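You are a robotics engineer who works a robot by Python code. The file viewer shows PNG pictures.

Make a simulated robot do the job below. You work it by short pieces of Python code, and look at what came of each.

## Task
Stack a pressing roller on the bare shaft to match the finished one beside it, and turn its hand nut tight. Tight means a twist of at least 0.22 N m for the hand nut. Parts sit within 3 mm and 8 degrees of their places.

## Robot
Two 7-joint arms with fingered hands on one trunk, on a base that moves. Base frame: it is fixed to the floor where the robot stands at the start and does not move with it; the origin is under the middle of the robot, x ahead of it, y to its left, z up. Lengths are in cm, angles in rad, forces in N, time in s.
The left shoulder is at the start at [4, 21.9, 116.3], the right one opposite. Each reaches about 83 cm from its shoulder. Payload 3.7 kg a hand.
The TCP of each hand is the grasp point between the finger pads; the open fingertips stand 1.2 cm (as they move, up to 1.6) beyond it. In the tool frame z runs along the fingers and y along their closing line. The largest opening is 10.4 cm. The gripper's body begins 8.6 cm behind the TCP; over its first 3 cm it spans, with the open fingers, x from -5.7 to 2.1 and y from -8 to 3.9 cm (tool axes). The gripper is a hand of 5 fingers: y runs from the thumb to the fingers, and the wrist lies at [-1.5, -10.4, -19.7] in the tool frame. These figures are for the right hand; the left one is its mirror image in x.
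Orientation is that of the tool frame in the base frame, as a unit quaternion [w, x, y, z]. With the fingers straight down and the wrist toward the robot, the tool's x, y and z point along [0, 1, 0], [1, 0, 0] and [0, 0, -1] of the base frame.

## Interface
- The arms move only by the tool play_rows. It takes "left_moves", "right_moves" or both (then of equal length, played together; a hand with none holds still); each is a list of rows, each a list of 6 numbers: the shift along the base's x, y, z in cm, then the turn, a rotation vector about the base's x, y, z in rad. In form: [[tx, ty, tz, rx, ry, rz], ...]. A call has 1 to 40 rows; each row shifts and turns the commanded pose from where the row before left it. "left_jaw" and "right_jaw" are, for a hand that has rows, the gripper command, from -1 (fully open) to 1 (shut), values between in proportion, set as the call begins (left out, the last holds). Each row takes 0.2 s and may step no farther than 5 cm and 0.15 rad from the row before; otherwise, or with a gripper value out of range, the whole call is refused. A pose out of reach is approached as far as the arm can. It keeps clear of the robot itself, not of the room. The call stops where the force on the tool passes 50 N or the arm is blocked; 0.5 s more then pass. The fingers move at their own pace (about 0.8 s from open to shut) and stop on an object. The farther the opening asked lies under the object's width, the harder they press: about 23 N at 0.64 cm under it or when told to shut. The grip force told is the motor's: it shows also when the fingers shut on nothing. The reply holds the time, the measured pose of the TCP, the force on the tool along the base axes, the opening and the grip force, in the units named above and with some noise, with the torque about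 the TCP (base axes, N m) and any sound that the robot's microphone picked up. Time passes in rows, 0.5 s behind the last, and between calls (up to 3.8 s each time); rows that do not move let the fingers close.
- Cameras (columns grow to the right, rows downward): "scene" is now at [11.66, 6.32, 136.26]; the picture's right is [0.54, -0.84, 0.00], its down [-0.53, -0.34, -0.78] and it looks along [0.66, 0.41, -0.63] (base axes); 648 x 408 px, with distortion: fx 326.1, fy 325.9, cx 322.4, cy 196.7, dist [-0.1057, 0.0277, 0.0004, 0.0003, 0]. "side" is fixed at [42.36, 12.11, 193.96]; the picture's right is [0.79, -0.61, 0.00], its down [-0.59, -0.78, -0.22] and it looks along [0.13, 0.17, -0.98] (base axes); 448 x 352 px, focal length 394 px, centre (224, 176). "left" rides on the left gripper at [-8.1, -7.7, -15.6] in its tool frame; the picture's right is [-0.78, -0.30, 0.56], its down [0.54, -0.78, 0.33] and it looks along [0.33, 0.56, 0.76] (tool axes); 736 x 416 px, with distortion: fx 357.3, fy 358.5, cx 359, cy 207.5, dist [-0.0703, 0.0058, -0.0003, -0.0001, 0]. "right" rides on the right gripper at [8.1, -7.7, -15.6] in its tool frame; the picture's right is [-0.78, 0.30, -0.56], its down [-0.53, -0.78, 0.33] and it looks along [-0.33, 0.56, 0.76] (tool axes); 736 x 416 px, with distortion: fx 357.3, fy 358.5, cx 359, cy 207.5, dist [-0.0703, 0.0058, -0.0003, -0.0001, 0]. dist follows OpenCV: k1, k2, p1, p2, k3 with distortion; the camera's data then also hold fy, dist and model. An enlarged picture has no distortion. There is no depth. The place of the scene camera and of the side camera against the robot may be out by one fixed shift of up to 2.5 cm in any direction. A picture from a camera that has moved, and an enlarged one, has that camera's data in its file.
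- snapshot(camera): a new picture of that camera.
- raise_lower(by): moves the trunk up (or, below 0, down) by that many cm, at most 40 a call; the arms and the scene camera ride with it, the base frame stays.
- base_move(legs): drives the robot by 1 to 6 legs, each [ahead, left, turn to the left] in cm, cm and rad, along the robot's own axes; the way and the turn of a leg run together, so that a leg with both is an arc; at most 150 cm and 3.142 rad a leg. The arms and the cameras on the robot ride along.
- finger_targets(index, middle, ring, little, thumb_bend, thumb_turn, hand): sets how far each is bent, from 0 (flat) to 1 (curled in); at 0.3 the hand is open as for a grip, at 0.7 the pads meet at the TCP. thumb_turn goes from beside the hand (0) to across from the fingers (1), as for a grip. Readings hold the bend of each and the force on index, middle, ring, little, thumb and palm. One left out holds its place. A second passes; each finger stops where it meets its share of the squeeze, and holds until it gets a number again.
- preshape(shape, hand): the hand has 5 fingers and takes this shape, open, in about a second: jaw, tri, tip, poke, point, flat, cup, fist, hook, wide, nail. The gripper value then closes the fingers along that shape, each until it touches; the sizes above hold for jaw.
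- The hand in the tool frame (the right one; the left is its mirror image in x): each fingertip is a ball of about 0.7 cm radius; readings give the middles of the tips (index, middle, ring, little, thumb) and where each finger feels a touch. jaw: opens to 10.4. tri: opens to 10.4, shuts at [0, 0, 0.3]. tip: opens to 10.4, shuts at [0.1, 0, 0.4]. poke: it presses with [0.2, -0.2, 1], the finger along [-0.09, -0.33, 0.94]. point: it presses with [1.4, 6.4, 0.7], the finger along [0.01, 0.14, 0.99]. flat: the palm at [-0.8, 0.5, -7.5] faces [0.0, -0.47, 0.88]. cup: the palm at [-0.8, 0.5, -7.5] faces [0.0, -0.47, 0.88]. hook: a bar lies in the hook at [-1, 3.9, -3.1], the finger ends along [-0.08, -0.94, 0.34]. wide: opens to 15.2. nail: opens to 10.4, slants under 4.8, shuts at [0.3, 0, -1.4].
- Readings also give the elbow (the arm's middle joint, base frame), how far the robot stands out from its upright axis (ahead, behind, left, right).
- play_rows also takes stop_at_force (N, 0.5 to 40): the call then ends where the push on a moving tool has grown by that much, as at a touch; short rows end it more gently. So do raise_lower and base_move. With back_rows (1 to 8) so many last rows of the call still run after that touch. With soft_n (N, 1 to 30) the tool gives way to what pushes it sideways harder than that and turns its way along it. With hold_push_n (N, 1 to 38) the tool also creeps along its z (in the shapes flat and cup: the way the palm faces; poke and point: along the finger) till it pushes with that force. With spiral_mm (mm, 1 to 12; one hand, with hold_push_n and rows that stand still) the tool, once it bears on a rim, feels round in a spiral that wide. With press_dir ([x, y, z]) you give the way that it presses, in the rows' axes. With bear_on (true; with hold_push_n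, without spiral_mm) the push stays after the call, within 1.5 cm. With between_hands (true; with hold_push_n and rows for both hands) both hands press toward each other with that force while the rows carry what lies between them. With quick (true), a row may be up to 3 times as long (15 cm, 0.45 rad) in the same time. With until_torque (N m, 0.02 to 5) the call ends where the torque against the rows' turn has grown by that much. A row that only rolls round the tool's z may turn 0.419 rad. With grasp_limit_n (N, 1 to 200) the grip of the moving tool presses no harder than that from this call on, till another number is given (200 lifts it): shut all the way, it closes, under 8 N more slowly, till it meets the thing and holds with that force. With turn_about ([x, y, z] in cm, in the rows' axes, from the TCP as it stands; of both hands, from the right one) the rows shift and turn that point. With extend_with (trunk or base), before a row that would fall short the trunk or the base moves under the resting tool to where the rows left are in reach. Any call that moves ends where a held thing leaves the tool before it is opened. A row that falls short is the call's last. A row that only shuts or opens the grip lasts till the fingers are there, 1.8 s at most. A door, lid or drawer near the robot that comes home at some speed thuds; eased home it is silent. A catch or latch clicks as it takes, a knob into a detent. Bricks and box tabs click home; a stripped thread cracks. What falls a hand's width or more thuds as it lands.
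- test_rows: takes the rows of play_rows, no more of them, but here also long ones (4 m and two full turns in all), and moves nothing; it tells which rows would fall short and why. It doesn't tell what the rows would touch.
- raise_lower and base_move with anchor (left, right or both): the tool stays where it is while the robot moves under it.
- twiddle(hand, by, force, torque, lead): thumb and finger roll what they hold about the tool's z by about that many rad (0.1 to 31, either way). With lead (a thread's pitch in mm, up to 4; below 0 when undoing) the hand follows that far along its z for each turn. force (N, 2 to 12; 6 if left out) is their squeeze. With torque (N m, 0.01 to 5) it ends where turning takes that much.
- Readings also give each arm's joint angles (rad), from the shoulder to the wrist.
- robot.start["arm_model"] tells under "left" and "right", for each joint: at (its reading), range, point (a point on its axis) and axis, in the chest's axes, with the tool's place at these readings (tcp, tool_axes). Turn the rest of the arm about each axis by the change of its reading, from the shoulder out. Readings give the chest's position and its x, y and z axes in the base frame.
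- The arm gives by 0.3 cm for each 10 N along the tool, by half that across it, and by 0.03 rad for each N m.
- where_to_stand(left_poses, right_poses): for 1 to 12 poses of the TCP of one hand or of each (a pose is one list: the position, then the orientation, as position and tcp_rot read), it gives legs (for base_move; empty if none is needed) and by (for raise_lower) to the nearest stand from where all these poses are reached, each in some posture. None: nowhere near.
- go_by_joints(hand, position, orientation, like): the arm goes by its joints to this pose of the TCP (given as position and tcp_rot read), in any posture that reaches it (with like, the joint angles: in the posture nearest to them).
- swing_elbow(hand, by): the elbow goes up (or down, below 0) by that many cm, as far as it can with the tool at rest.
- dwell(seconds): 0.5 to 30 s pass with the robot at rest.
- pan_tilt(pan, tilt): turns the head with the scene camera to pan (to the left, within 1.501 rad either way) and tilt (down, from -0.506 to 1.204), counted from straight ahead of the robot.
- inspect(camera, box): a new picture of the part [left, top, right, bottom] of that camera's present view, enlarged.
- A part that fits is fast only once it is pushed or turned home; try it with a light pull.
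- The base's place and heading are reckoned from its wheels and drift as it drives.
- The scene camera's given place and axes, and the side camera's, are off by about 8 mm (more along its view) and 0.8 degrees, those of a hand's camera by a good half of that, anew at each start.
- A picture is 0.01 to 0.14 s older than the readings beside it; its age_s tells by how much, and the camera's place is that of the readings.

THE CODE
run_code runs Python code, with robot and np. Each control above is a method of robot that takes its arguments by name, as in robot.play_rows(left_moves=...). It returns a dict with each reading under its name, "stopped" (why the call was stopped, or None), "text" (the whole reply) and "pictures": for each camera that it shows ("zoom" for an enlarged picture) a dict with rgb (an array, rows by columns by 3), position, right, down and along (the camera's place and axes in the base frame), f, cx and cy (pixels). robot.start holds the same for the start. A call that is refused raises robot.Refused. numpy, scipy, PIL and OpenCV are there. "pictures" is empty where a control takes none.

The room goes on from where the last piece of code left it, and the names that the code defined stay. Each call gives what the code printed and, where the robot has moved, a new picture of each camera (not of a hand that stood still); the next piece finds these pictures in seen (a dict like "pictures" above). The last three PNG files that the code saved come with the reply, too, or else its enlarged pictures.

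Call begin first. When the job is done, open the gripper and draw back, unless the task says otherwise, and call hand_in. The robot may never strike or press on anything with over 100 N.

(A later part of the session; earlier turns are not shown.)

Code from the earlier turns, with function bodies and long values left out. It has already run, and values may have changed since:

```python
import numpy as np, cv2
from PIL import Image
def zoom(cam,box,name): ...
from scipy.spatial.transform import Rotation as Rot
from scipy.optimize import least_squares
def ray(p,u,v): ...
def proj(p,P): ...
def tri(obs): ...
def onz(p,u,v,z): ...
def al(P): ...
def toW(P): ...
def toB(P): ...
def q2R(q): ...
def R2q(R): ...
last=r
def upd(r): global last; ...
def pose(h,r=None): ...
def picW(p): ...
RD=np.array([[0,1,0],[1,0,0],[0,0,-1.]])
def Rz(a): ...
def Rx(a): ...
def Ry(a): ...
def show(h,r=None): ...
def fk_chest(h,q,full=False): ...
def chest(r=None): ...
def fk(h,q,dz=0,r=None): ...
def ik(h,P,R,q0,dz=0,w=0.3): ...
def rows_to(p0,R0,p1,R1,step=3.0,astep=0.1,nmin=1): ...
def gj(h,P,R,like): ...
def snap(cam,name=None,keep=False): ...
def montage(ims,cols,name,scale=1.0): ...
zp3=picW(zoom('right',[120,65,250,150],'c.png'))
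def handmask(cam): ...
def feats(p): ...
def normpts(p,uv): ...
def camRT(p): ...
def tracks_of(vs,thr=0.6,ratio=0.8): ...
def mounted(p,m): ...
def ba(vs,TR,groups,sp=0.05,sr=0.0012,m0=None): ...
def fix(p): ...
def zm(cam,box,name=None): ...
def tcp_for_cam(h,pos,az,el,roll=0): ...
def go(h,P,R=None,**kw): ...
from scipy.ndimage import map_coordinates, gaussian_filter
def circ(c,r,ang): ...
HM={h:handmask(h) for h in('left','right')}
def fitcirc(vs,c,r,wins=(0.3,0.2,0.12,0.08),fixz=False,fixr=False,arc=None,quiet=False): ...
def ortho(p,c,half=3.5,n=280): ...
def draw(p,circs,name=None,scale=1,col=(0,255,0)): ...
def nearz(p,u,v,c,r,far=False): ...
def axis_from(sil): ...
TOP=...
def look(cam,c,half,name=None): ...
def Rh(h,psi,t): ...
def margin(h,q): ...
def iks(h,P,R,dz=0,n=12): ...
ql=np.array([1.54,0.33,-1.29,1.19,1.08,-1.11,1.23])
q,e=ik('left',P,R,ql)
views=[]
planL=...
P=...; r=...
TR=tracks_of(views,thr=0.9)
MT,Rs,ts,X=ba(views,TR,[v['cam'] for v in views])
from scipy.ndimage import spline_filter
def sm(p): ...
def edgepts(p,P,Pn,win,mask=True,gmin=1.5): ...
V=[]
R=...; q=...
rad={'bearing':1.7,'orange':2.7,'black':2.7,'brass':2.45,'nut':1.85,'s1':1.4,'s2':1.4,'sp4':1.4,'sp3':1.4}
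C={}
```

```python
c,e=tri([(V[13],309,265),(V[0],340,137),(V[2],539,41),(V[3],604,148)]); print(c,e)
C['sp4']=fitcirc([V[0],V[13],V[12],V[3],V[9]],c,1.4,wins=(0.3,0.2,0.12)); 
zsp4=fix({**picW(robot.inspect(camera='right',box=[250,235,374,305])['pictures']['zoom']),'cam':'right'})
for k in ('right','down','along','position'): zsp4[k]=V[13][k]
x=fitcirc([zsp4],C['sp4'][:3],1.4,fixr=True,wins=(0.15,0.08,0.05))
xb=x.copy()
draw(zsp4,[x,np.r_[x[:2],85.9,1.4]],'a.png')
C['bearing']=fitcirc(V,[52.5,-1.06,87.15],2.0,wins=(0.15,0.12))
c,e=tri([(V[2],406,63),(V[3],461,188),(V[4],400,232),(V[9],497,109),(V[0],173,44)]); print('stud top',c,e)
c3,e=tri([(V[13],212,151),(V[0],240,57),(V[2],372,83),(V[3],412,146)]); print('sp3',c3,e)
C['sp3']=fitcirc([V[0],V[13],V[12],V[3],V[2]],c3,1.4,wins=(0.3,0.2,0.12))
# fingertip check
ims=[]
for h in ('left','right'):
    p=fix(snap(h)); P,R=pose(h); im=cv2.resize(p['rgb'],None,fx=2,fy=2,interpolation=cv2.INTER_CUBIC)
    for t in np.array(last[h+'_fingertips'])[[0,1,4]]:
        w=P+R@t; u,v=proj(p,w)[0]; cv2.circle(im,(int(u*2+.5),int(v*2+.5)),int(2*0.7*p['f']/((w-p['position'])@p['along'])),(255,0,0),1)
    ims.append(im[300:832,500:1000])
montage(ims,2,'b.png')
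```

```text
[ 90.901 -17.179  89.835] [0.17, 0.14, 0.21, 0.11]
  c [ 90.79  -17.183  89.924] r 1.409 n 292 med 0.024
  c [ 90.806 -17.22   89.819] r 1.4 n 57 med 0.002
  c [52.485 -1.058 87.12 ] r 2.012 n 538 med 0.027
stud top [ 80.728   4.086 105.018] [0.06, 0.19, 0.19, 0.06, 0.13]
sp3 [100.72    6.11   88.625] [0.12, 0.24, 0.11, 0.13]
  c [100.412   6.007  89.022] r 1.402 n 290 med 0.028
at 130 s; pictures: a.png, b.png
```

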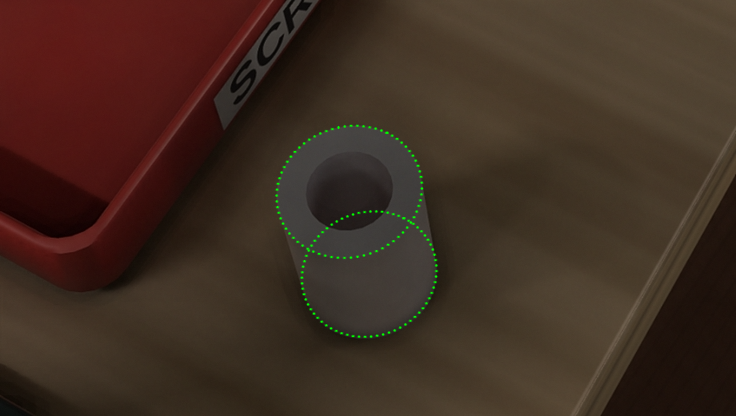

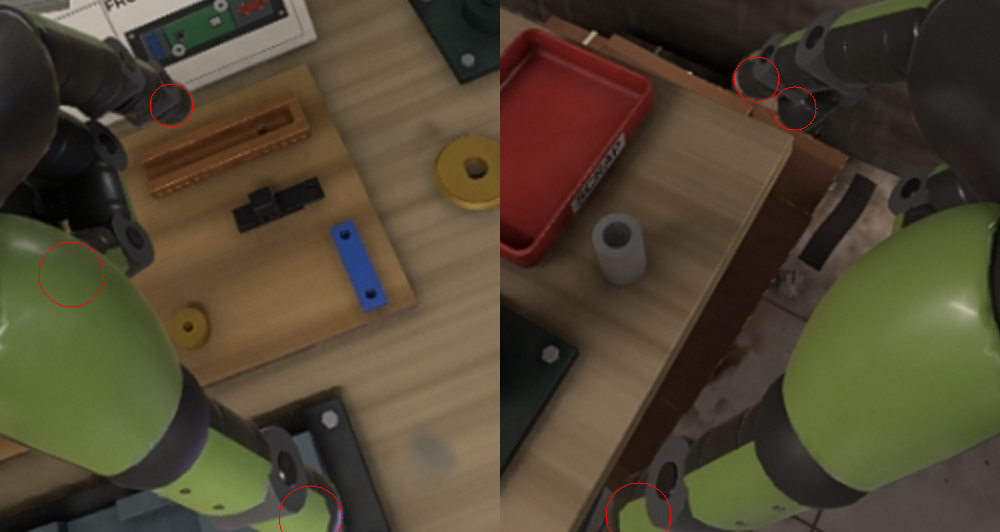

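```python
ZT=85.9
go('right',(60,-28,114),Rh('right',0,20))
b=C['bearing']
r=go('left',(b[0],b[1],97),Rh('left',-25,28),jaw=-0.3,still=2); show('left'); print(toW(r['left_elbow']),r['left_joint angles'],r['left_fingertips'])
ps=[]
for i in range(6):
    r=upd(robot.play_rows(left_moves=[[0.]*6])); ps.append(np.r_[pose('left')[0],np.degrees(Rot.from_matrix(pose('left')[1]@Rh('left',-25,28).T).as_rotvec()),r['time'],toW(r['chest position'])])
print(np.array(ps).round(2))
p=look('left',b[:3],3,'a.png'); x=fitcirc([p],b[:3],2.0,fixr=True,wins=(0.25,0.12,0.06));x=fitcirc([p],b[:3],2.0,fixz=True,wins=(0.25,0.12,0.06)); draw(p,[x],'a.png')
```

```text
left t 138.1 p [52.29 -1.07 96.98] y [ 0.905 -0.425 -0.003] z [-0.202 -0.424 -0.883] F [-0.2 -0.5 -0.1] T [-0.01  0.02  0.02] gap 6.58 ff [0.1, 0.0, 0.1, 0.1, 0.0, 0.0] stop None
[ 48.564  42.508 110.87 ] [1.374, 0.644, -1.468, 2.34, 0.909, -1.073, 1.524] [[-0.04, 4.04, 0.43], [0.92, -0.41, -4.75], [2.43, -0.64, -5.5], [3.59, -0.77, -6.08], [-0.01, -4.21, 0.35]]
[[ 52.29  -1.07  96.97   0.07   0.14  -0.15 138.5   18.53   2.78 116.05]
 [ 52.28  -1.07  96.97   0.07   0.14  -0.15 138.9   18.53   2.78 116.05]
 [ 52.29  -1.07  96.97   0.07   0.14  -0.15 139.3   18.53   2.78 116.05]
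 [ 52.29  -1.07  96.97   0.07   0.14  -0.15 139.7   18.53   2.78 116.05]
 [ 52.29  -1.07  96.97   0.07   0.14  -0.15 140.1   18.53   2.78 116.05]
 [ 52.29  -1.07  96.97   0.07   0.14  -0.15 140.5   18.53   2.78 116.05]]
  c [52.52  -1.026 87.084] r 2.0 n 49 med 0.002
  c [52.512 -1.022 87.12 ] r 1.997 n 49 med 0.003
at 141 s; pictures: scene, right, left, side, a.png
```

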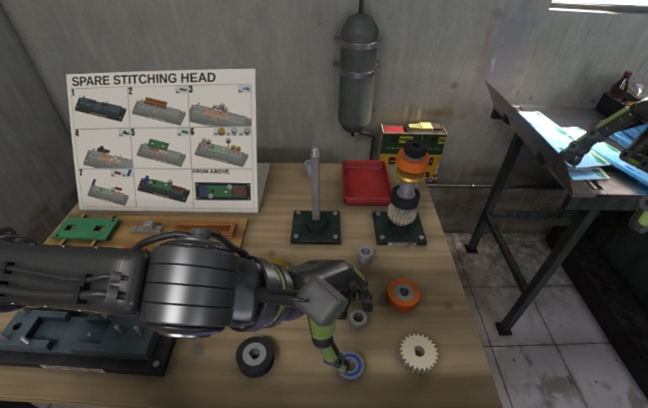

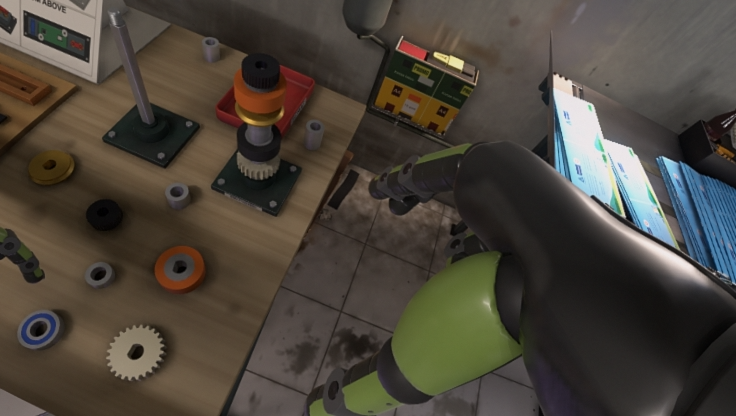

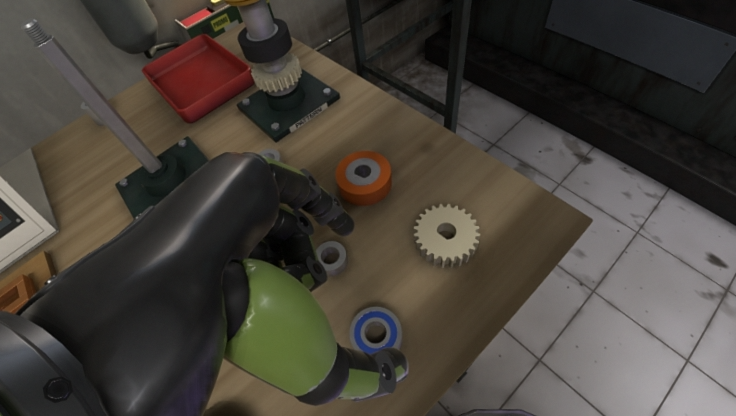

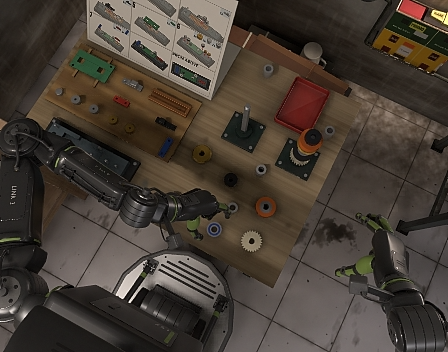

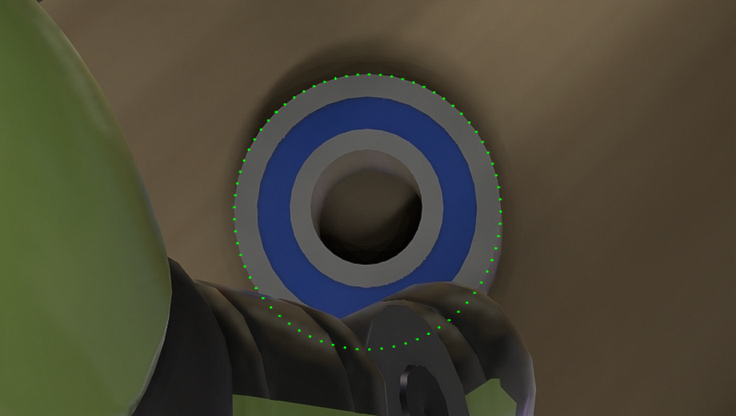

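```python
def tipmid(h):
    t=np.array(last[h+'_fingertips']); 
    return (t[0]+t[4])/2 if last[h+'_shape'] in('tip','nail') else ((t[0]+t[1])/2+t[4])/2
def tips(h):
    P,R=pose(h); return P+np.array(last[h+'_fingertips'])@R.T
def fine(h,P,R=None,tol=0.04,n=3,**kw):
    r=last
    for i in range(n):
        p,Rr=pose(h)
        if np.linalg.norm(p-P)<tol and (R is None or np.linalg.norm(Rot.from_matrix(R@Rr.T).as_rotvec())<0.004): break
        r=go(h,P,R,still=1,**kw)
        if r['stopped']: break
    return r
def down(h,d,f=3,step=0.25,**kw):
    n=int(np.ceil(abs(d)/step)); assert n<=40
    r=upd(robot.play_rows(**{h+'_moves':[[0,0,-d/n,0,0,0]]*n},stop_at_force=f,**kw)); return r
R=Rh('left',-25,28); tgt=np.array([52.51,-1.03,88.3])
P=tgt-R@np.array([0,0,0.37])
r=go('left',P,R,step=2,still=1); r=fine('left',P,R); show('left'); print(tips('left'))
r=down('left',1.45,f=2.5,step=0.2); show('left'); print(tips('left'),toW(r['left_elbow']))
p=look('left',b[:3],4,'a.png'); look('right',b[:3],5,'b.png');
```

```text
left t 146.3 p [52.53 -0.78 88.68] y [ 0.905 -0.426 -0.001] z [-0.203 -0.43  -0.88 ] F [ 0.8 -0.2  1.1] T [-0.04 -0.03 -0.02] gap 6.58 ff [0.0, 0.1, 0.0, 0.1, 0.1, 0.1] stop None
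[[56.084 -2.715 88.317]
 [53.472  2.173 92.421]
 [53.981  3.795 92.362]
 [54.416  5.023 92.321]
 [48.648  0.858 88.381]]
left t 148.3 p [52.62 -0.8  87.38] y [ 0.905 -0.426 -0.001] z [-0.203 -0.43  -0.88 ] F [ 0.8 -0.5  1.6] T [0.01 0.   0.01] gap 6.58 ff [0.0, 0.0, 0.0, 0.0, 0.0, 0.0] stop None
[[56.174 -2.736 87.017]
 [53.561  2.151 91.121]
 [54.071  3.774 91.062]
 [54.506  5.002 91.021]
 [48.738  0.837 87.081]] [ 46.37   42.679 105.04 ]
at 149 s; pictures: scene, left, side, a.png, b.png
```

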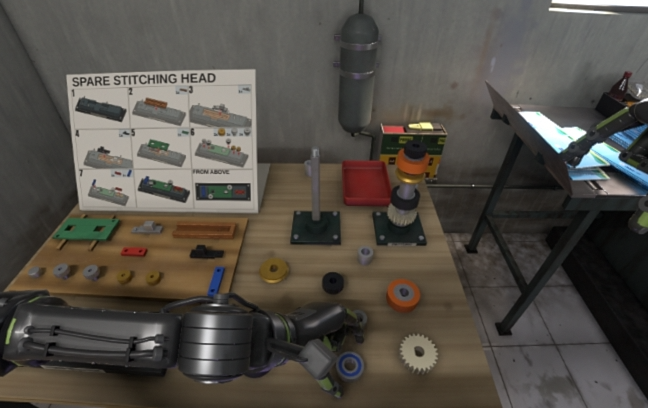

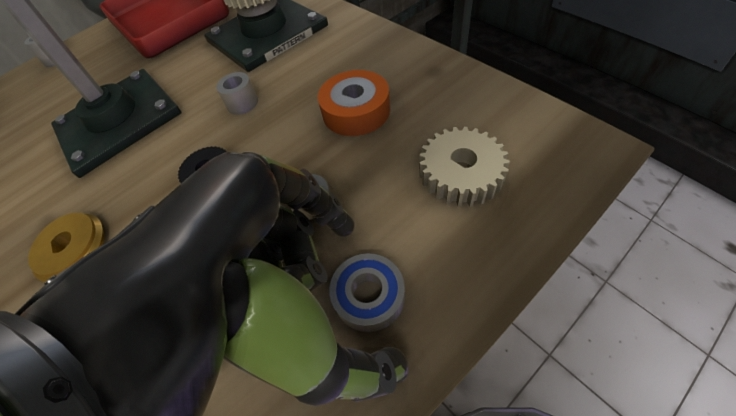

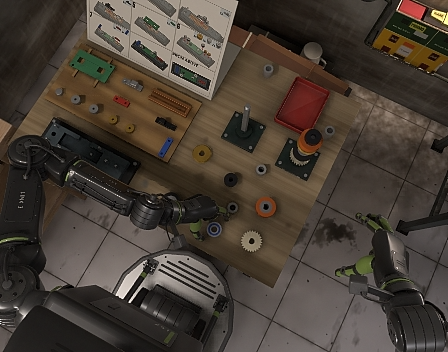

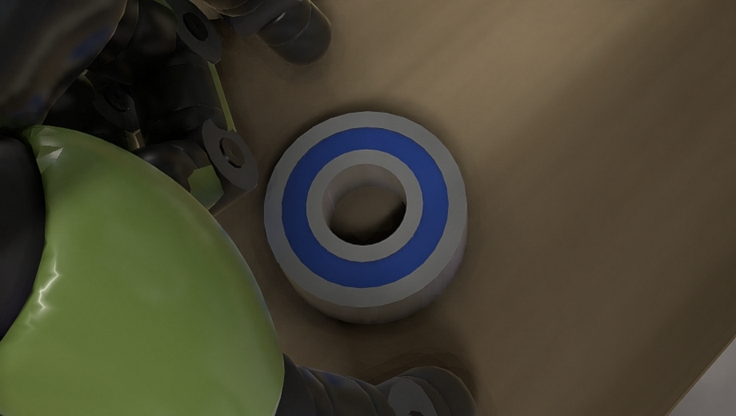

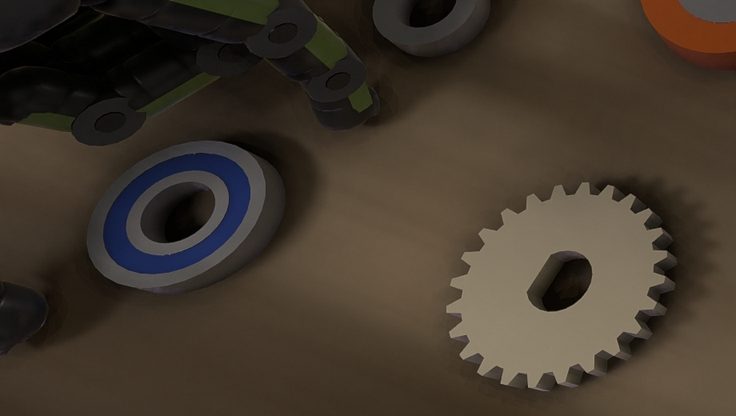

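```python
r=down('left',0.8,f=2.5,step=0.08); show('left'); print(tips('left')[[0,4]]); print(r['text'])
```

```text
left t 152.6 p [52.7  -0.84 87.18] y [ 0.905 -0.426 -0.002] z [-0.204 -0.428 -0.88 ] F [-0.4 -0.7  0.8] T [ 0.03 -0.01  0.03] gap 6.57 ff [0.0, 0.0, 0.1, 0.0, 0.7, 0.0] stop stopped in row 4 (left hand): the force on the tool changed by as much as was asked; the commanded pose now lies on the row's line, as far along as the tool got
[[56.254 -2.775 86.811]
 [48.819  0.8   86.887]]
time: 152.6
left_position: [47.82, 22.17, 87.18]
left_tcp_rot: [0.173, 0.682, 0.689, -0.173]
left_ft_force: [-0.1, -0.8, 0.8]
left_ft_torque: [0.03, 0.0, 0.03]
left_finger_gap: 6.57
left_gripper_force: 0.0
left_shape: tip
left_bend: [0.44, 0.93, 0.95, 0.96, 0.44, 1.0]
left_finger forces: [0.0, 0.0, 0.1, 0.0, 0.7, 0.0]
left_fingertips: [[-0.04, 4.04, 0.43], [0.92, -0.41, -4.75], [2.43, -0.64, -5.5], [3.59, -0.77, -6.08], [-0.01, -4.21, 0.35]]
left_touch: [-, -, -, -, [0.47, -4.66, 1.12]]
left_joint angles: [1.133, 0.661, -1.588, 2.239, 0.611, -0.925, 1.491]
left_elbow: [23.2, 58.33, 105.25]
right_position: [66.37, 0.66, 113.74]
right_tcp_rot: [-0.152, 0.523, 0.833, 0.094]
right_ft_force: [-0.8, -1.2, -1.0]
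right_ft_torque: [0.01, -0.01, 0.0]
right_finger_gap: 9.64
right_gripper_force: 0.1
right_shape: tri
right_bend: [0.3, 0.3, 0.95, 0.96, 0.34, 0.97]
right_finger forces: [0.0, 0.0, 0.0, 0.1, 0.0, 0.0]
right_fingertips: [[0.85, 5.86, 0.32], [-0.76, 5.89, 0.41], [-2.5, -0.67, -5.63], [-3.62, -0.83, -6.2], [0.11, -6.07, 0.14]]
right_joint angles: [1.676, 1.452, -1.119, 2.026, 1.709, -1.346, 0.745]
right_elbow: [46.81, -33.14, 117.46]
left joints allow a turn about the tool's z of: [4.887, -1.92]
trunk travel left (down, up): [-39.9, 7.2]
robot x, y, heading: [15.35, 10.7, 0.448]
stands out: [49.2, 34.4, 45.8, 60.1]
chest position: [15.54, 10.62, 116.07]
chest axes: [[0.9007, 0.4344, -0.0013], [-0.4344, 0.9007, 0.0013], [0.0017, -0.0006, 1.0]]
head pan, tilt: [-0.002, 0.702]
stopped in row 4 (left hand): the force on the tool changed by as much as was asked; the commanded pose now lies on the row's line, as far along as the tool got
at 153 s; pictures: scene, side
```

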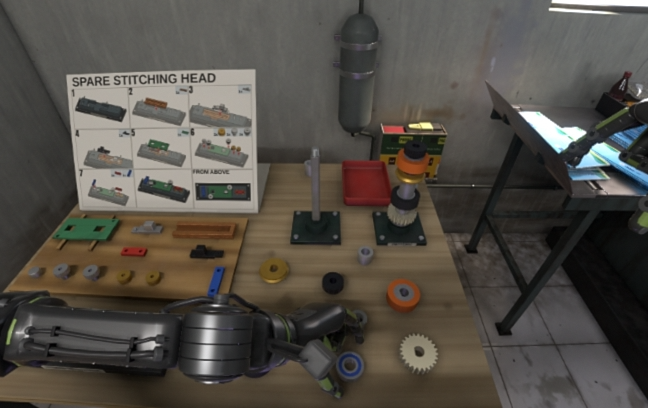

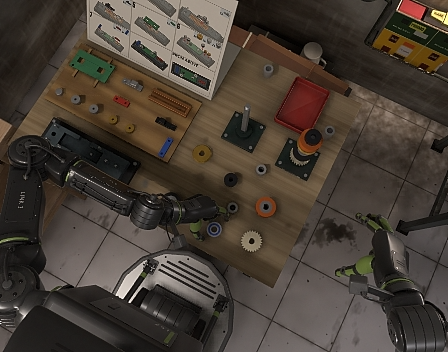

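```python
ZT=85.95
def rel(h,d,rv=(0,0,0),n=1,still=0,jaw=None,**kw):
    row=[float(x) for x in np.r_[toB(d)/n,toB(np.radians(rv))/n]]
    a={h+'_moves':[row]*n+[[0.]*6]*still}; a.update(kw)
    if jaw is not None: a[h+'_jaw']=float(jaw)
    return upd(robot.play_rows(**a))
def touch(h): return last.get(h+'_touch')
r=rel('left',(0,0,0.05),jaw=0.05,still=2); show('left'); print(tips('left')[[0,4]],touch('left'))
r=rel('left',(0,0,0),jaw=1,still=4,grasp_limit_n=10); show('left'); print(r['left_fingertips'],touch('left'),r['left_gripper_force'])
look('left',b[:3],3,'a.png')
r=rel('left',(0,0,3),n=5,still=1); show('left'); print(r['left_fingertips'],touch('left'))
look('left',pose('left')[0],3,'b.png'); look('right',pose('left')[0],4,'c.png');
```

```text
left t 156.4 p [52.62 -0.89 87.26] y [ 0.905 -0.426 -0.002] z [-0.205 -0.43  -0.879] F [1.2 0.3 1.5] T [0.03 0.05 0.01] gap 5.12 ff [0.0, 0.0, 0.0, 0.1, 1.5, 0.1] stop None
[[55.39  -2.473 86.867]
 [49.395  0.593 86.97 ]] [None, None, None, None, [0.57, -3.73, 1.14]]
left t 158.0 p [52.6  -0.87 87.27] y [ 0.905 -0.426 -0.002] z [-0.205 -0.43  -0.879] F [-0.7 -0.1  1.6] T [ 0.03 -0.01 -0.01] gap 3.32 ff [5.7, 0.0, 0.0, 0.1, 4.9, 0.0] stop None
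[[-0.05, 2.16, 0.36], [0.97, -0.3, -5.19], [2.55, -0.7, -6.03], [3.6, -0.77, -6.61], [-0.11, -2.78, 0.28]] [[0.03, 1.83, 0.57], None, None, None, [-0.03, -2.23, 0.35]] 4.5
left t 160.1 p [52.56 -0.87 90.23] y [ 0.905 -0.426  0.   ] z [-0.202 -0.43  -0.88 ] F [ 0.  -0.2 -0.1] T [-0.    0.01  0.02] gap 3.28 ff [9.0, 0.0, 0.0, 0.0, 9.1, 0.0] stop None
[[0.12, 2.24, 0.38], [0.81, -0.14, -5.86], [2.56, -0.47, -6.45], [3.65, -0.53, -7.13], [0.07, -2.7, 0.39]] [[0.07, 1.65, 0.36], None, None, None, [-0.01, -2.12, 0.34]]
at 161 s; pictures: scene, left, side, a.png, b.png, c.png
```

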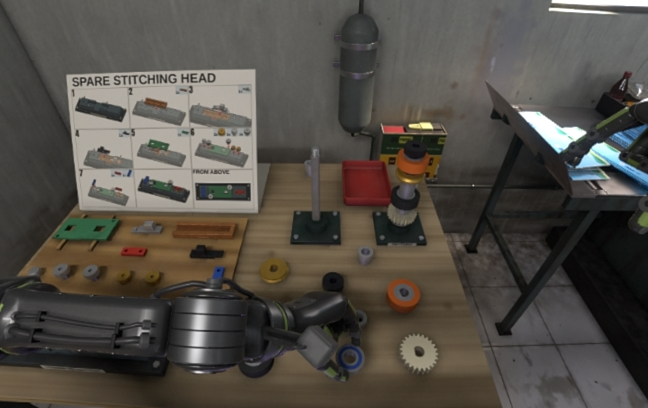

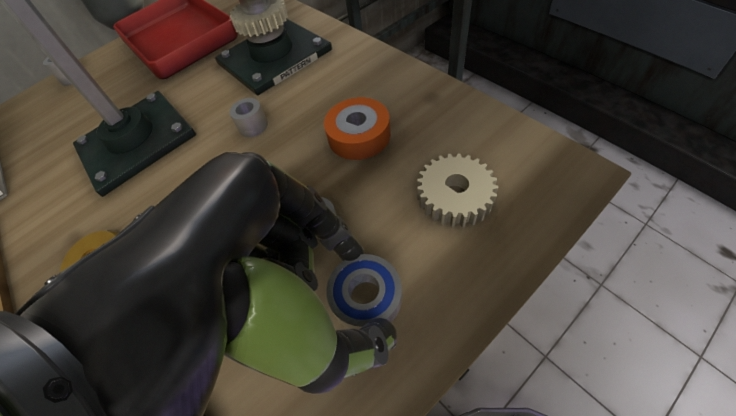

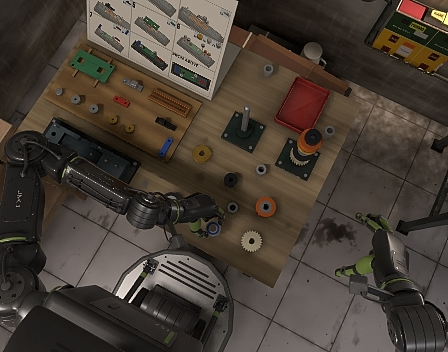

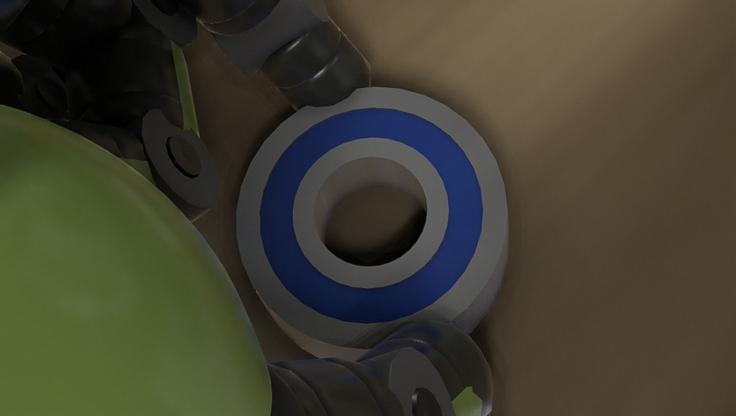

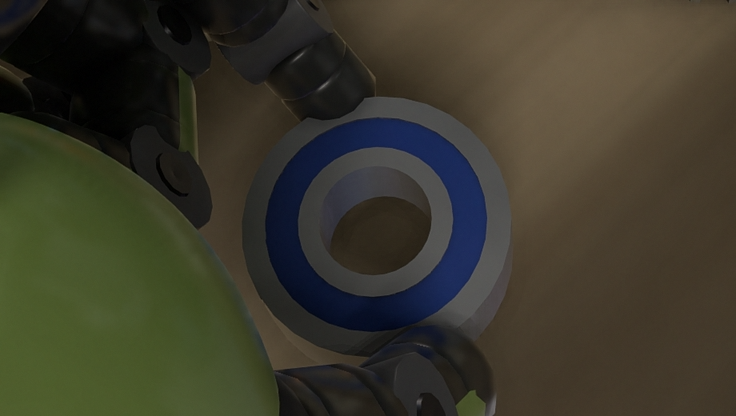

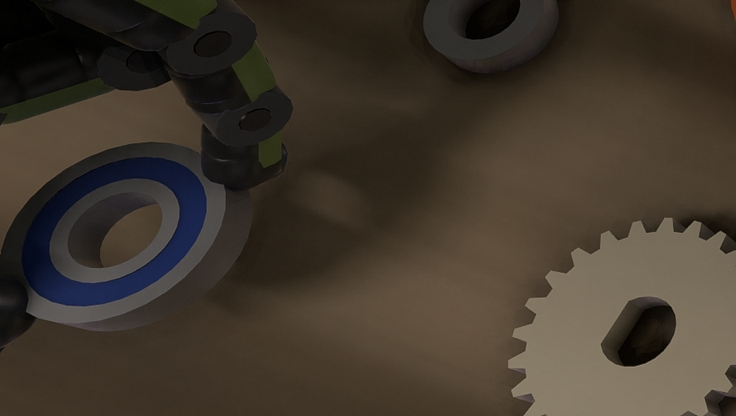

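```python
def cpts(x,r,dz,ang):
    R=Rot.from_rotvec([x[3],x[4],0]).as_matrix()
    return x[:3]+np.stack([r*np.cos(ang),r*np.sin(ang),np.full(len(ang),dz)],1)@R.T
def fitmodel(ps,circles,x0,wins=(0.25,0.12,0.06,0.04),freer=(),prior=(10,10,10,10,10),name=None,N=90,gmin=0.8):
    x=np.r_[x0,0,0][:5].astype(float); x=np.r_[x,[circles[i][0] for i in freer]]; xi=x.copy()
    def rr(x,i): return x[5+list(freer).index(i)] if i in freer else circles[i][0]
    for w in wins:
        obs=[]
        for p in ps:
            d=p['position']-x[:3]; sc=p['f']/np.linalg.norm(d)
            for i,(r,dz,arc) in enumerate(circles):
                ang=np.linspace(0,2*np.pi,N,endpoint=False) if arc is None else (np.radians(np.linspace(arc[0],arc[1],int(N*(arc[1]-arc[0])/360)))+(0 if len(arc)>2 else np.arctan2(d[1],d[0])))
                uv,n,ok=edgepts(p,cpts(x,rr(x,i),dz,ang),cpts(x,rr(x,i),dz,ang+0.01),max(1.25,w*sc),gmin=gmin)
                if ok.sum()>3: obs.append((p,i,dz,ang[ok],uv[ok],n[ok],sc))
        fs=max(w/5,0.008)
        def f(x): return np.concatenate([((proj(p,cpts(x,rr(x,i),dz,a))-uv)*n).sum(1)/sc for p,i,dz,a,uv,n,sc in obs])
        def g(x):
            e=f(x)/fs; return np.r_[np.sign(e)*np.sqrt(np.log1p(e*e)),(x[:5]-xi[:5])/np.array(prior)]
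        s=least_squares(g,x); x=s.x
    e=f(x); print('  c',x[:3].round(3),'tilt',np.degrees(x[3:5]).round(2),'r',x[5:].round(3),'inl',(abs(e)<0.015).sum(),'/',len(e))
    ims=[]
    for p in ps:
        im=p['rgb'].copy()
        for (pp,i,dz,a,uv,n,sc) in obs:
            if pp is p:
                for u,v in proj(p,cpts(x,rr(x,i),dz,a)): cv2.circle(im,(int(round(u*16)),int(round(v*16))),12,(0,255,0),-1,cv2.LINE_AA,4)
        ims.append(im)
    global FI; FI=ims
    if name: montage(ims,min(2,len(ims)),name)
    return x
fitmodel([p],[(2.0,0,None),(1.63,0,None),(1.16,0,None),(0.83,0,None)],[52.51,-1.02,87.12],wins=(0.1,0.05,0.03),freer=(1,2,3),prior=(10,10,10,1e-4,1e-4),name='a.png')
r=go('left',(58,2,104),Rh('left',-10,28))
r=go('left',(68,4,111),Rh('left',5,28))
Rp=Rh('left',10,28)
r=go('left',(79,4.2,110),Rp,still=2); show('left'); print(toW(r['left_elbow']))
P,R=pose('left'); c0=P+R@np.array([0,-0.22,0.37])+[0,0,0.28]
pl=look('left',c0,3.0)
MB=[(2.0,0,None),(1.63,0,None),(1.16,0,None),(0.83,0,None),(0.83,-1.2,(130,230))]
x=fitmodel([pl],MB,c0,name='b.png'); print((x[:3]-P)@R)
```

```text
c [52.531 -1.011 87.151] tilt [0. 0.] r [1.644 1.152 0.833] inl 356 / 357
left t 167.7 p [ 78.94   4.01 109.95] y [0.985 0.175 0.001] z [ 0.084 -0.467 -0.88 ] F [-0.5  0.   0. ] T [ 0.04 -0.02  0.  ] gap 3.4 ff [9.3, 0.0, 0.0, 0.0, 9.3, 0.0] stop None
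[ 51.968  36.566 118.44 ]
  c [ 78.892   3.88  109.883] tilt [-0.09 -0.49] r [] inl 346 / 383
[-0.074 -0.075  0.116]
at 168 s; pictures: scene, left, side, a.png, b.png
```

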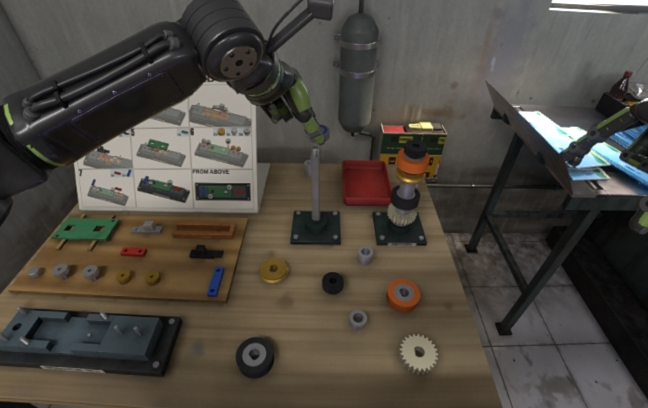

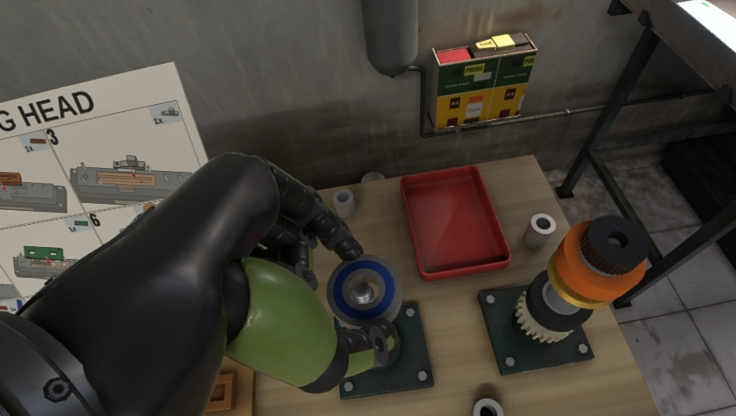

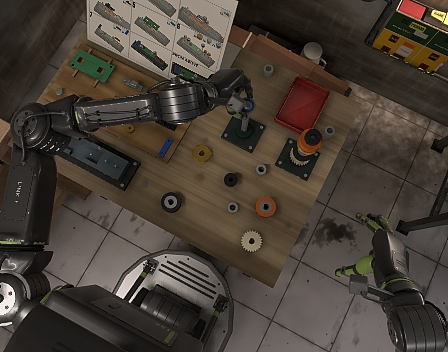

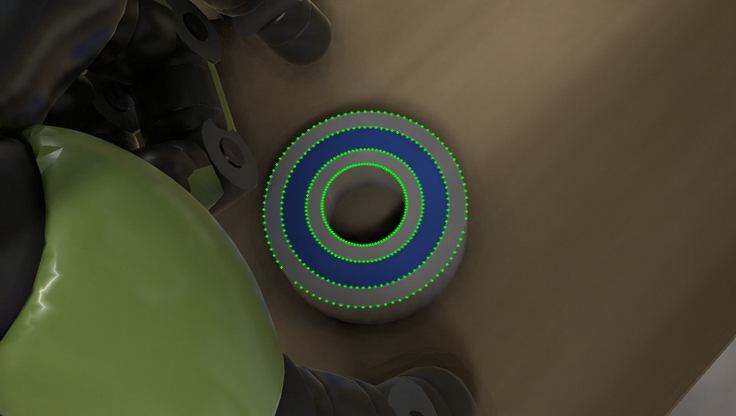

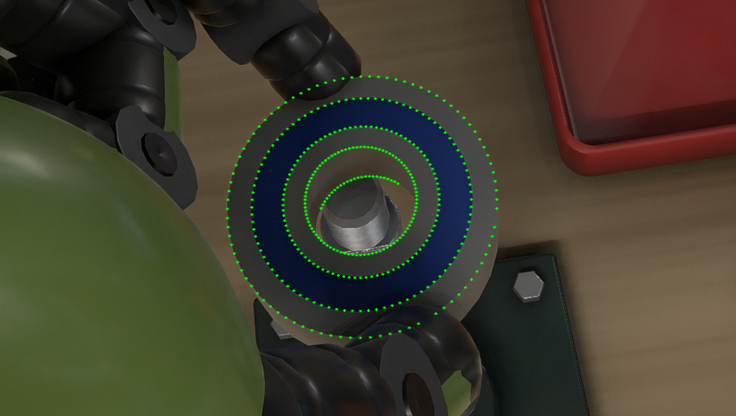

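```python
MB=[(2.0,0,None),(1.644,0,None),(1.152,0,None),(0.833,0,None),(0.833,-1.2,(130,230))]
ST=np.array([80.73,4.09,105.05]); sv=[]
for P_,R_ in [((78,8.5,108.5),Rp),((74.5,5.5,108),Rh('left',-10,28)),((80,9,109),Rh('left',-25,40)),((81.5,9,108.5),Rh('left',10,15))]:
    r=go('left',P_,R_,step=2,still=2); sv.append(look('left',ST-[0,0,0.7],1.8))
print(tri([(p,*proj(p,ST)[0]) for p in sv]))
x=fitmodel(sv,[(0.5,0,None)],ST,wins=(0.3,0.15,0.08),freer=(0,),prior=(10,10,10,1e-4,1e-4),name='a.png')
for p in sv: fitmodel([p],[(x[5],0,None)],x[:3],wins=(0.15,0.08,0.04),prior=(10,10,1e-4,1e-4,1e-4))
```

```text
(array([ 80.73,   4.09, 105.05]), [0.0, 0.0, 0.0, 0.0])
  c [ 80.627   4.274 105.575] tilt [ 0. -0.] r [0.559] inl 109 / 331
  c [ 80.543   4.248 105.575] tilt [-0. -0.] r [] inl 51 / 83
  c [ 80.643   4.297 105.575] tilt [ 0. -0.] r [] inl 41 / 83
  c [ 80.734   4.151 105.575] tilt [-0. -0.] r [] inl 41 / 66
  c [ 80.641   4.306 105.575] tilt [ 0. -0.] r [] inl 54 / 87
at 178 s; pictures: scene, left, side, a.png
```

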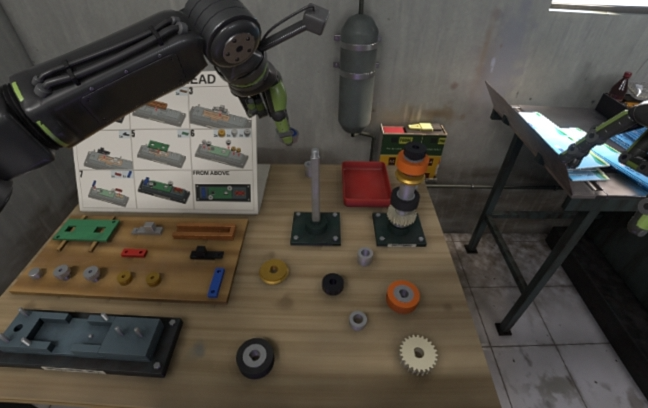

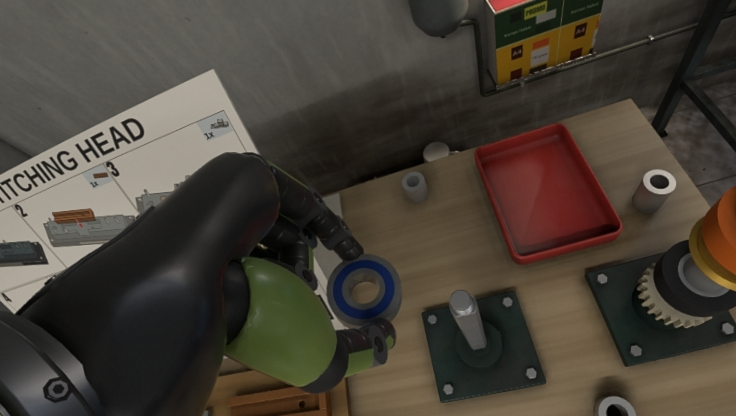

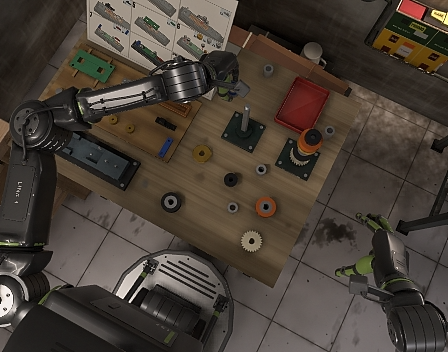

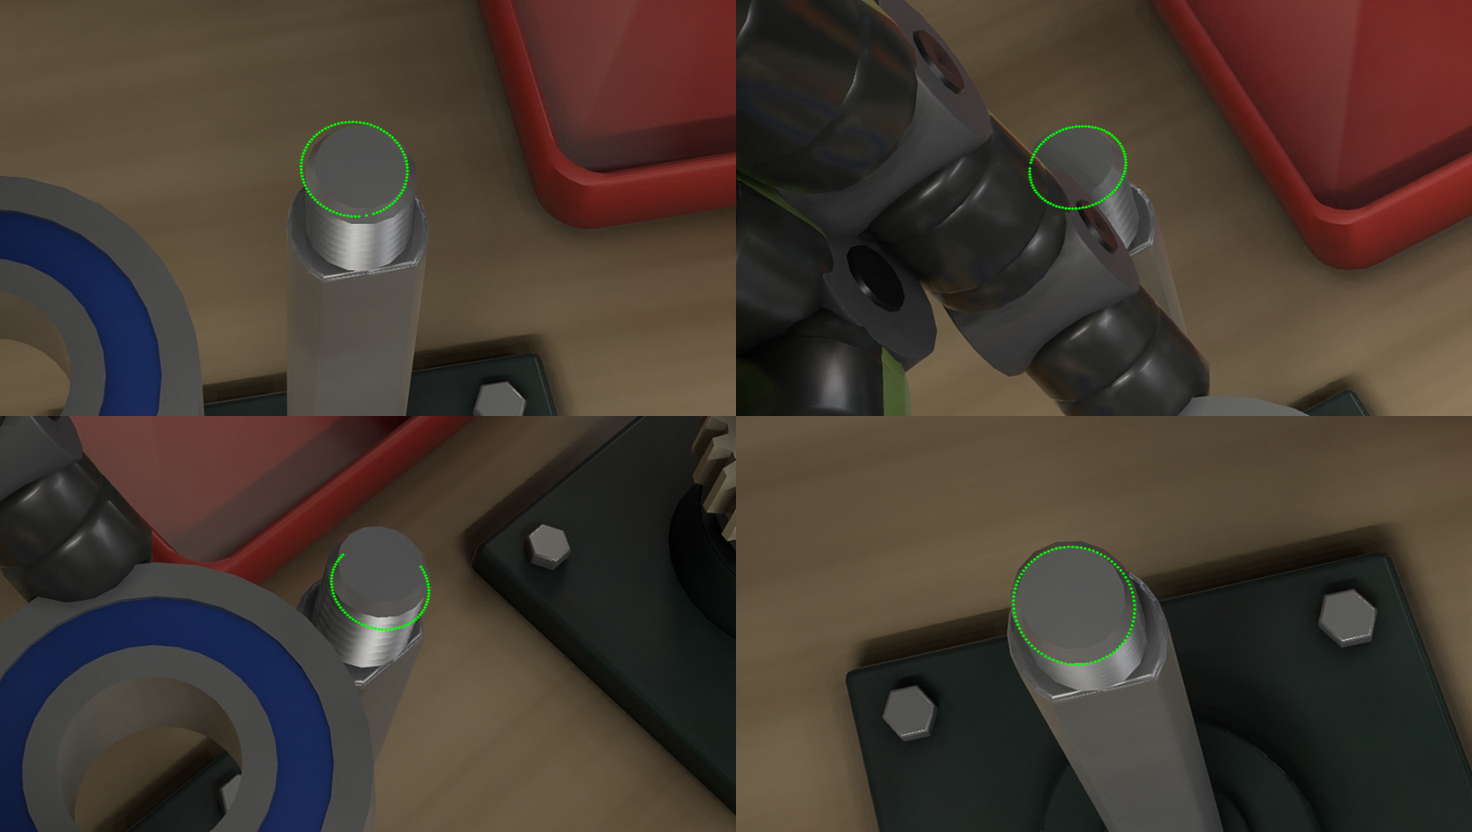

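```python
c,e=tri([(sv[0],357,167),(sv[2],378,149),(sv[3],339,179),(sv[1],344,162)]); print(c,e)
a1,e=tri([(sv[0],323,276),(sv[2],357,269),(sv[3],316,281)]); print(a1,e)
a2,e=tri([(sv[0],415,262),(sv[2],418,225),(sv[3],422,258)]); print(a2,e)
for p,uv,l1,l2 in [(sv[0],(357,167),(323,276),(415,262)),(sv[2],(378,149),(357,269),(418,225)),(sv[3],(339,179),(316,281),(422,258))]:
    d=onz(p,*l2,103.7)-onz(p,*l1,103.7); print(onz(p,*uv,105.15),(onz(p,*l2,103.7)+onz(p,*l1,103.7))/2,np.degrees(np.arctan2(d[1],d[0]))+270)
for p in (sv[0],sv[3]):
    fitmodel([p],[(0.5,0,(120,240)),(0.6,-0.1,(-100,100))],np.r_[onz(p,*((357,167) if p is sv[0] else (339,179)),105.15)],wins=(0.06,0.04,0.03),freer=(0,1),prior=(10,10,1e-4,1e-4,1e-4))
montage([ortho(p,[80.75,4.15,103.7],1.2,480) for p in (sv[0],sv[2],sv[3])],3,'a.png')
Image.fromarray(FI[0]).save('b.png')
# stud length from the earlier level view
print(nearz(zp3,340,80,np.array([80.66,4.42]),0.6),nearz(zp3,330,140,np.array([80.66,4.42]),0.62))
```

```text
[ 80.693   4.21  105.615] [0.08, 0.13, 0.02, 0.05]
[ 80.165   4.729 104.158] [0.09, 0.1, 0.04]
[ 80.157   3.682 104.054] [0.06, 0.06, 0.03]
[ 80.833   4.176 105.15 ] [ 80.249   4.137 103.7  ] 178.7002425011546
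[ 80.942   3.865 105.15 ] [ 80.342   3.97  103.7  ] 175.6477195480751
[ 80.818   4.239 105.15 ] [ 80.242   4.251 103.7  ] 179.1086858235715
  c [ 80.802   4.142 105.15 ] tilt [-0. -0.] r [0.532 0.603] inl 76 / 78
  c [ 80.799   4.278 105.15 ] tilt [ 0. -0.] r [0.516 0.604] inl 74 / 79
105.24 103.83
at 178 s; pictures: a.png, b.png
```

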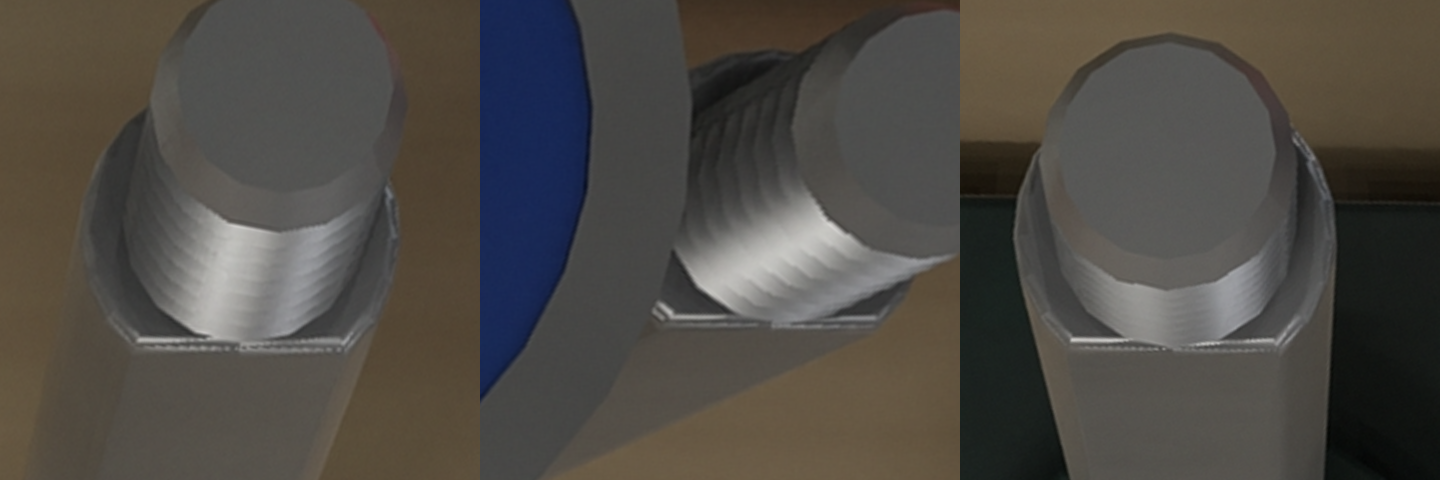

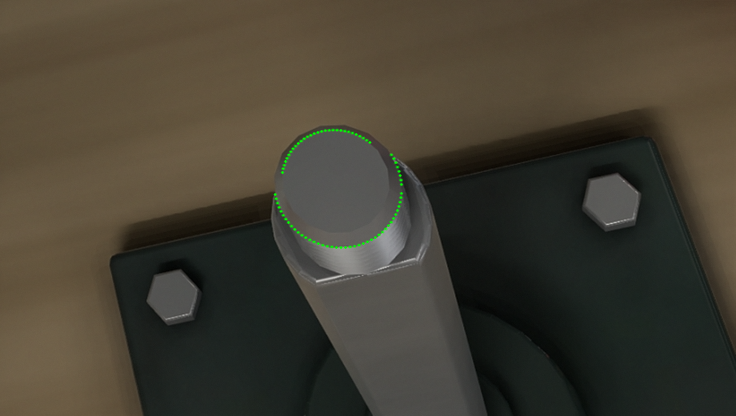

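```python
ST=np.array([80.77,4.19,105.3]); ZS=103.85
off=np.array([-0.074,-0.075,0.116])
r=go('left',(81,7,109),Rp,step=2)
P=np.r_[ST[:2],105.3+0.5+1.2]-Rp@off
r=go('left',P+[0,0,1],Rp,step=2,still=1); r=fine('left',P,Rp); show('left')
def held(h,M,off,name=None,half=2.6,**kw):
    P,R=pose(h); c0=P+R@off; p=look(h,c0,half); x=fitmodel([p],M,c0,name=name,**kw); return p,x,(x[:3]-P)@R
pl,x,off=held('left',MB,off,'a.png'); print(off)
r=down('left',1.3,f=3,step=0.15); show('left')
pl,x,off=held('left',MB[:4],off); print(off)
draw(pl,[np.r_[ST,0.5]],'b.png');
```

```text
left t 184.8 p [ 80.85   4.27 107.2 ] y [ 0.985  0.173 -0.001] z [ 0.081 -0.464 -0.882] F [-0.2 -0.   0.2] T [ 0.04 -0.02 -0.01] gap 3.31 ff [8.9, 0.0, 0.0, 0.0, 8.8, 0.1] stop None
  c [ 80.792   4.049 106.889] tilt [-0.43  0.96] r [] inl 368 / 380
[-0.037 -0.091  0.372]
left t 188.3 p [ 80.79   4.15 105.91] y [0.985 0.172 0.002] z [ 0.082 -0.463 -0.882] F [ 0.   1.2 -0.1] T [ 0.   -0.04  0.01] gap 3.31 ff [9.0, 0.0, 0.0, 0.0, 9.1, 0.0] stop None
  c [ 80.864   4.089 105.676] tilt [-0.09  0.72] r [] inl 340 / 358
[0.043 0.063 0.242]
at 189 s; pictures: scene, left, side, a.png, b.png
```

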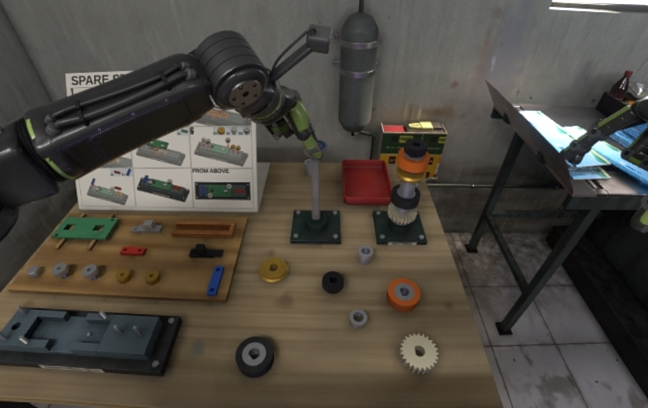

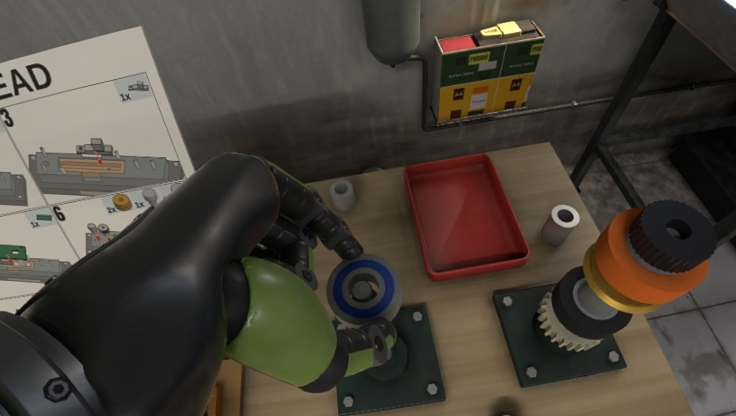

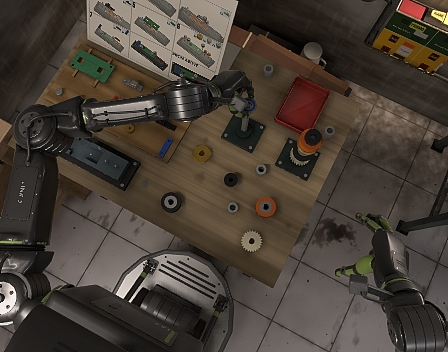

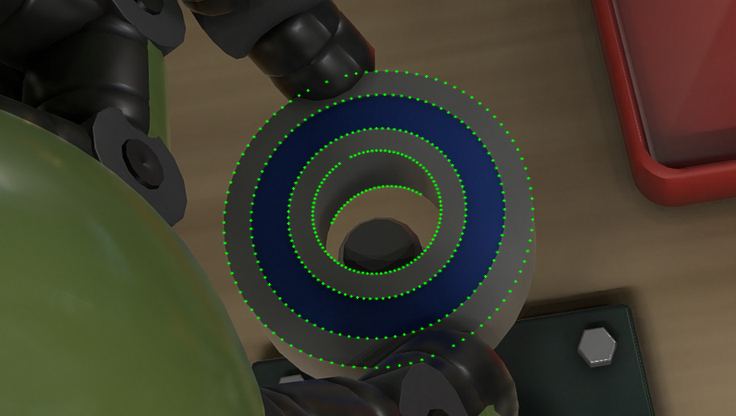

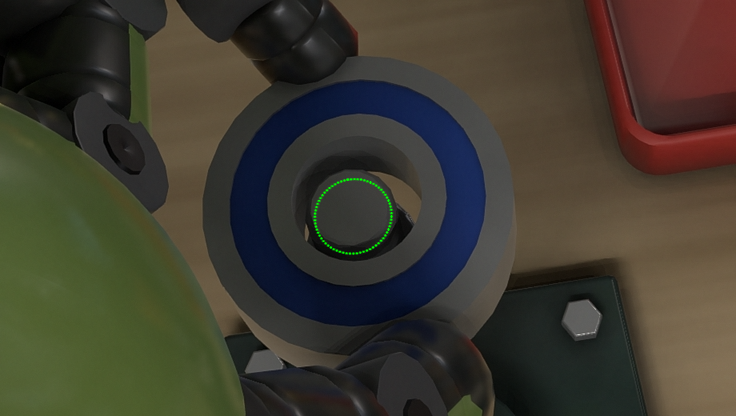

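```python
d=onz(pl,354,211,105.3)-x[:3]; print(d)
r=rel('left',(d[0],d[1],0),still=1); show('left')
r=down('left',1.3,f=3,step=0.1); show('left'); print(touch('left'))
pl,x,off=held('left',MB[:4],off,'a.png'); print(off)
Image.fromarray(pl['rgb']).save('a.png')
```

```text
[-0.04   0.075 -0.376]
left t 191.2 p [ 80.67   4.33 105.78] y [ 0.985  0.173 -0.001] z [ 0.081 -0.464 -0.882] F [-0.4  0.4 -0.4] T [ 0.03 -0.01  0.  ] gap 3.31 ff [9.0, 0.0, 0.1, 0.0, 9.0, 0.0] stop None
left t 194.4 p [ 80.72   4.33 104.27] y [ 0.985  0.173 -0.001] z [ 0.081 -0.464 -0.882] F [-0.   0.4 -0.8] T [ 0.02 -0.02 -0.01] gap 3.31 ff [9.3, 0.0, 0.0, 0.0, 9.1, 0.0] stop None
[[0.0, 1.74, 0.43], None, None, None, [0.01, -2.15, 0.3]]
  c [ 80.791   4.257 104.201] tilt [-0.09  1.03] r [] inl 324 / 336
[-0.043  0.058  0.101]
at 195 s; pictures: scene, left, side, a.png
```

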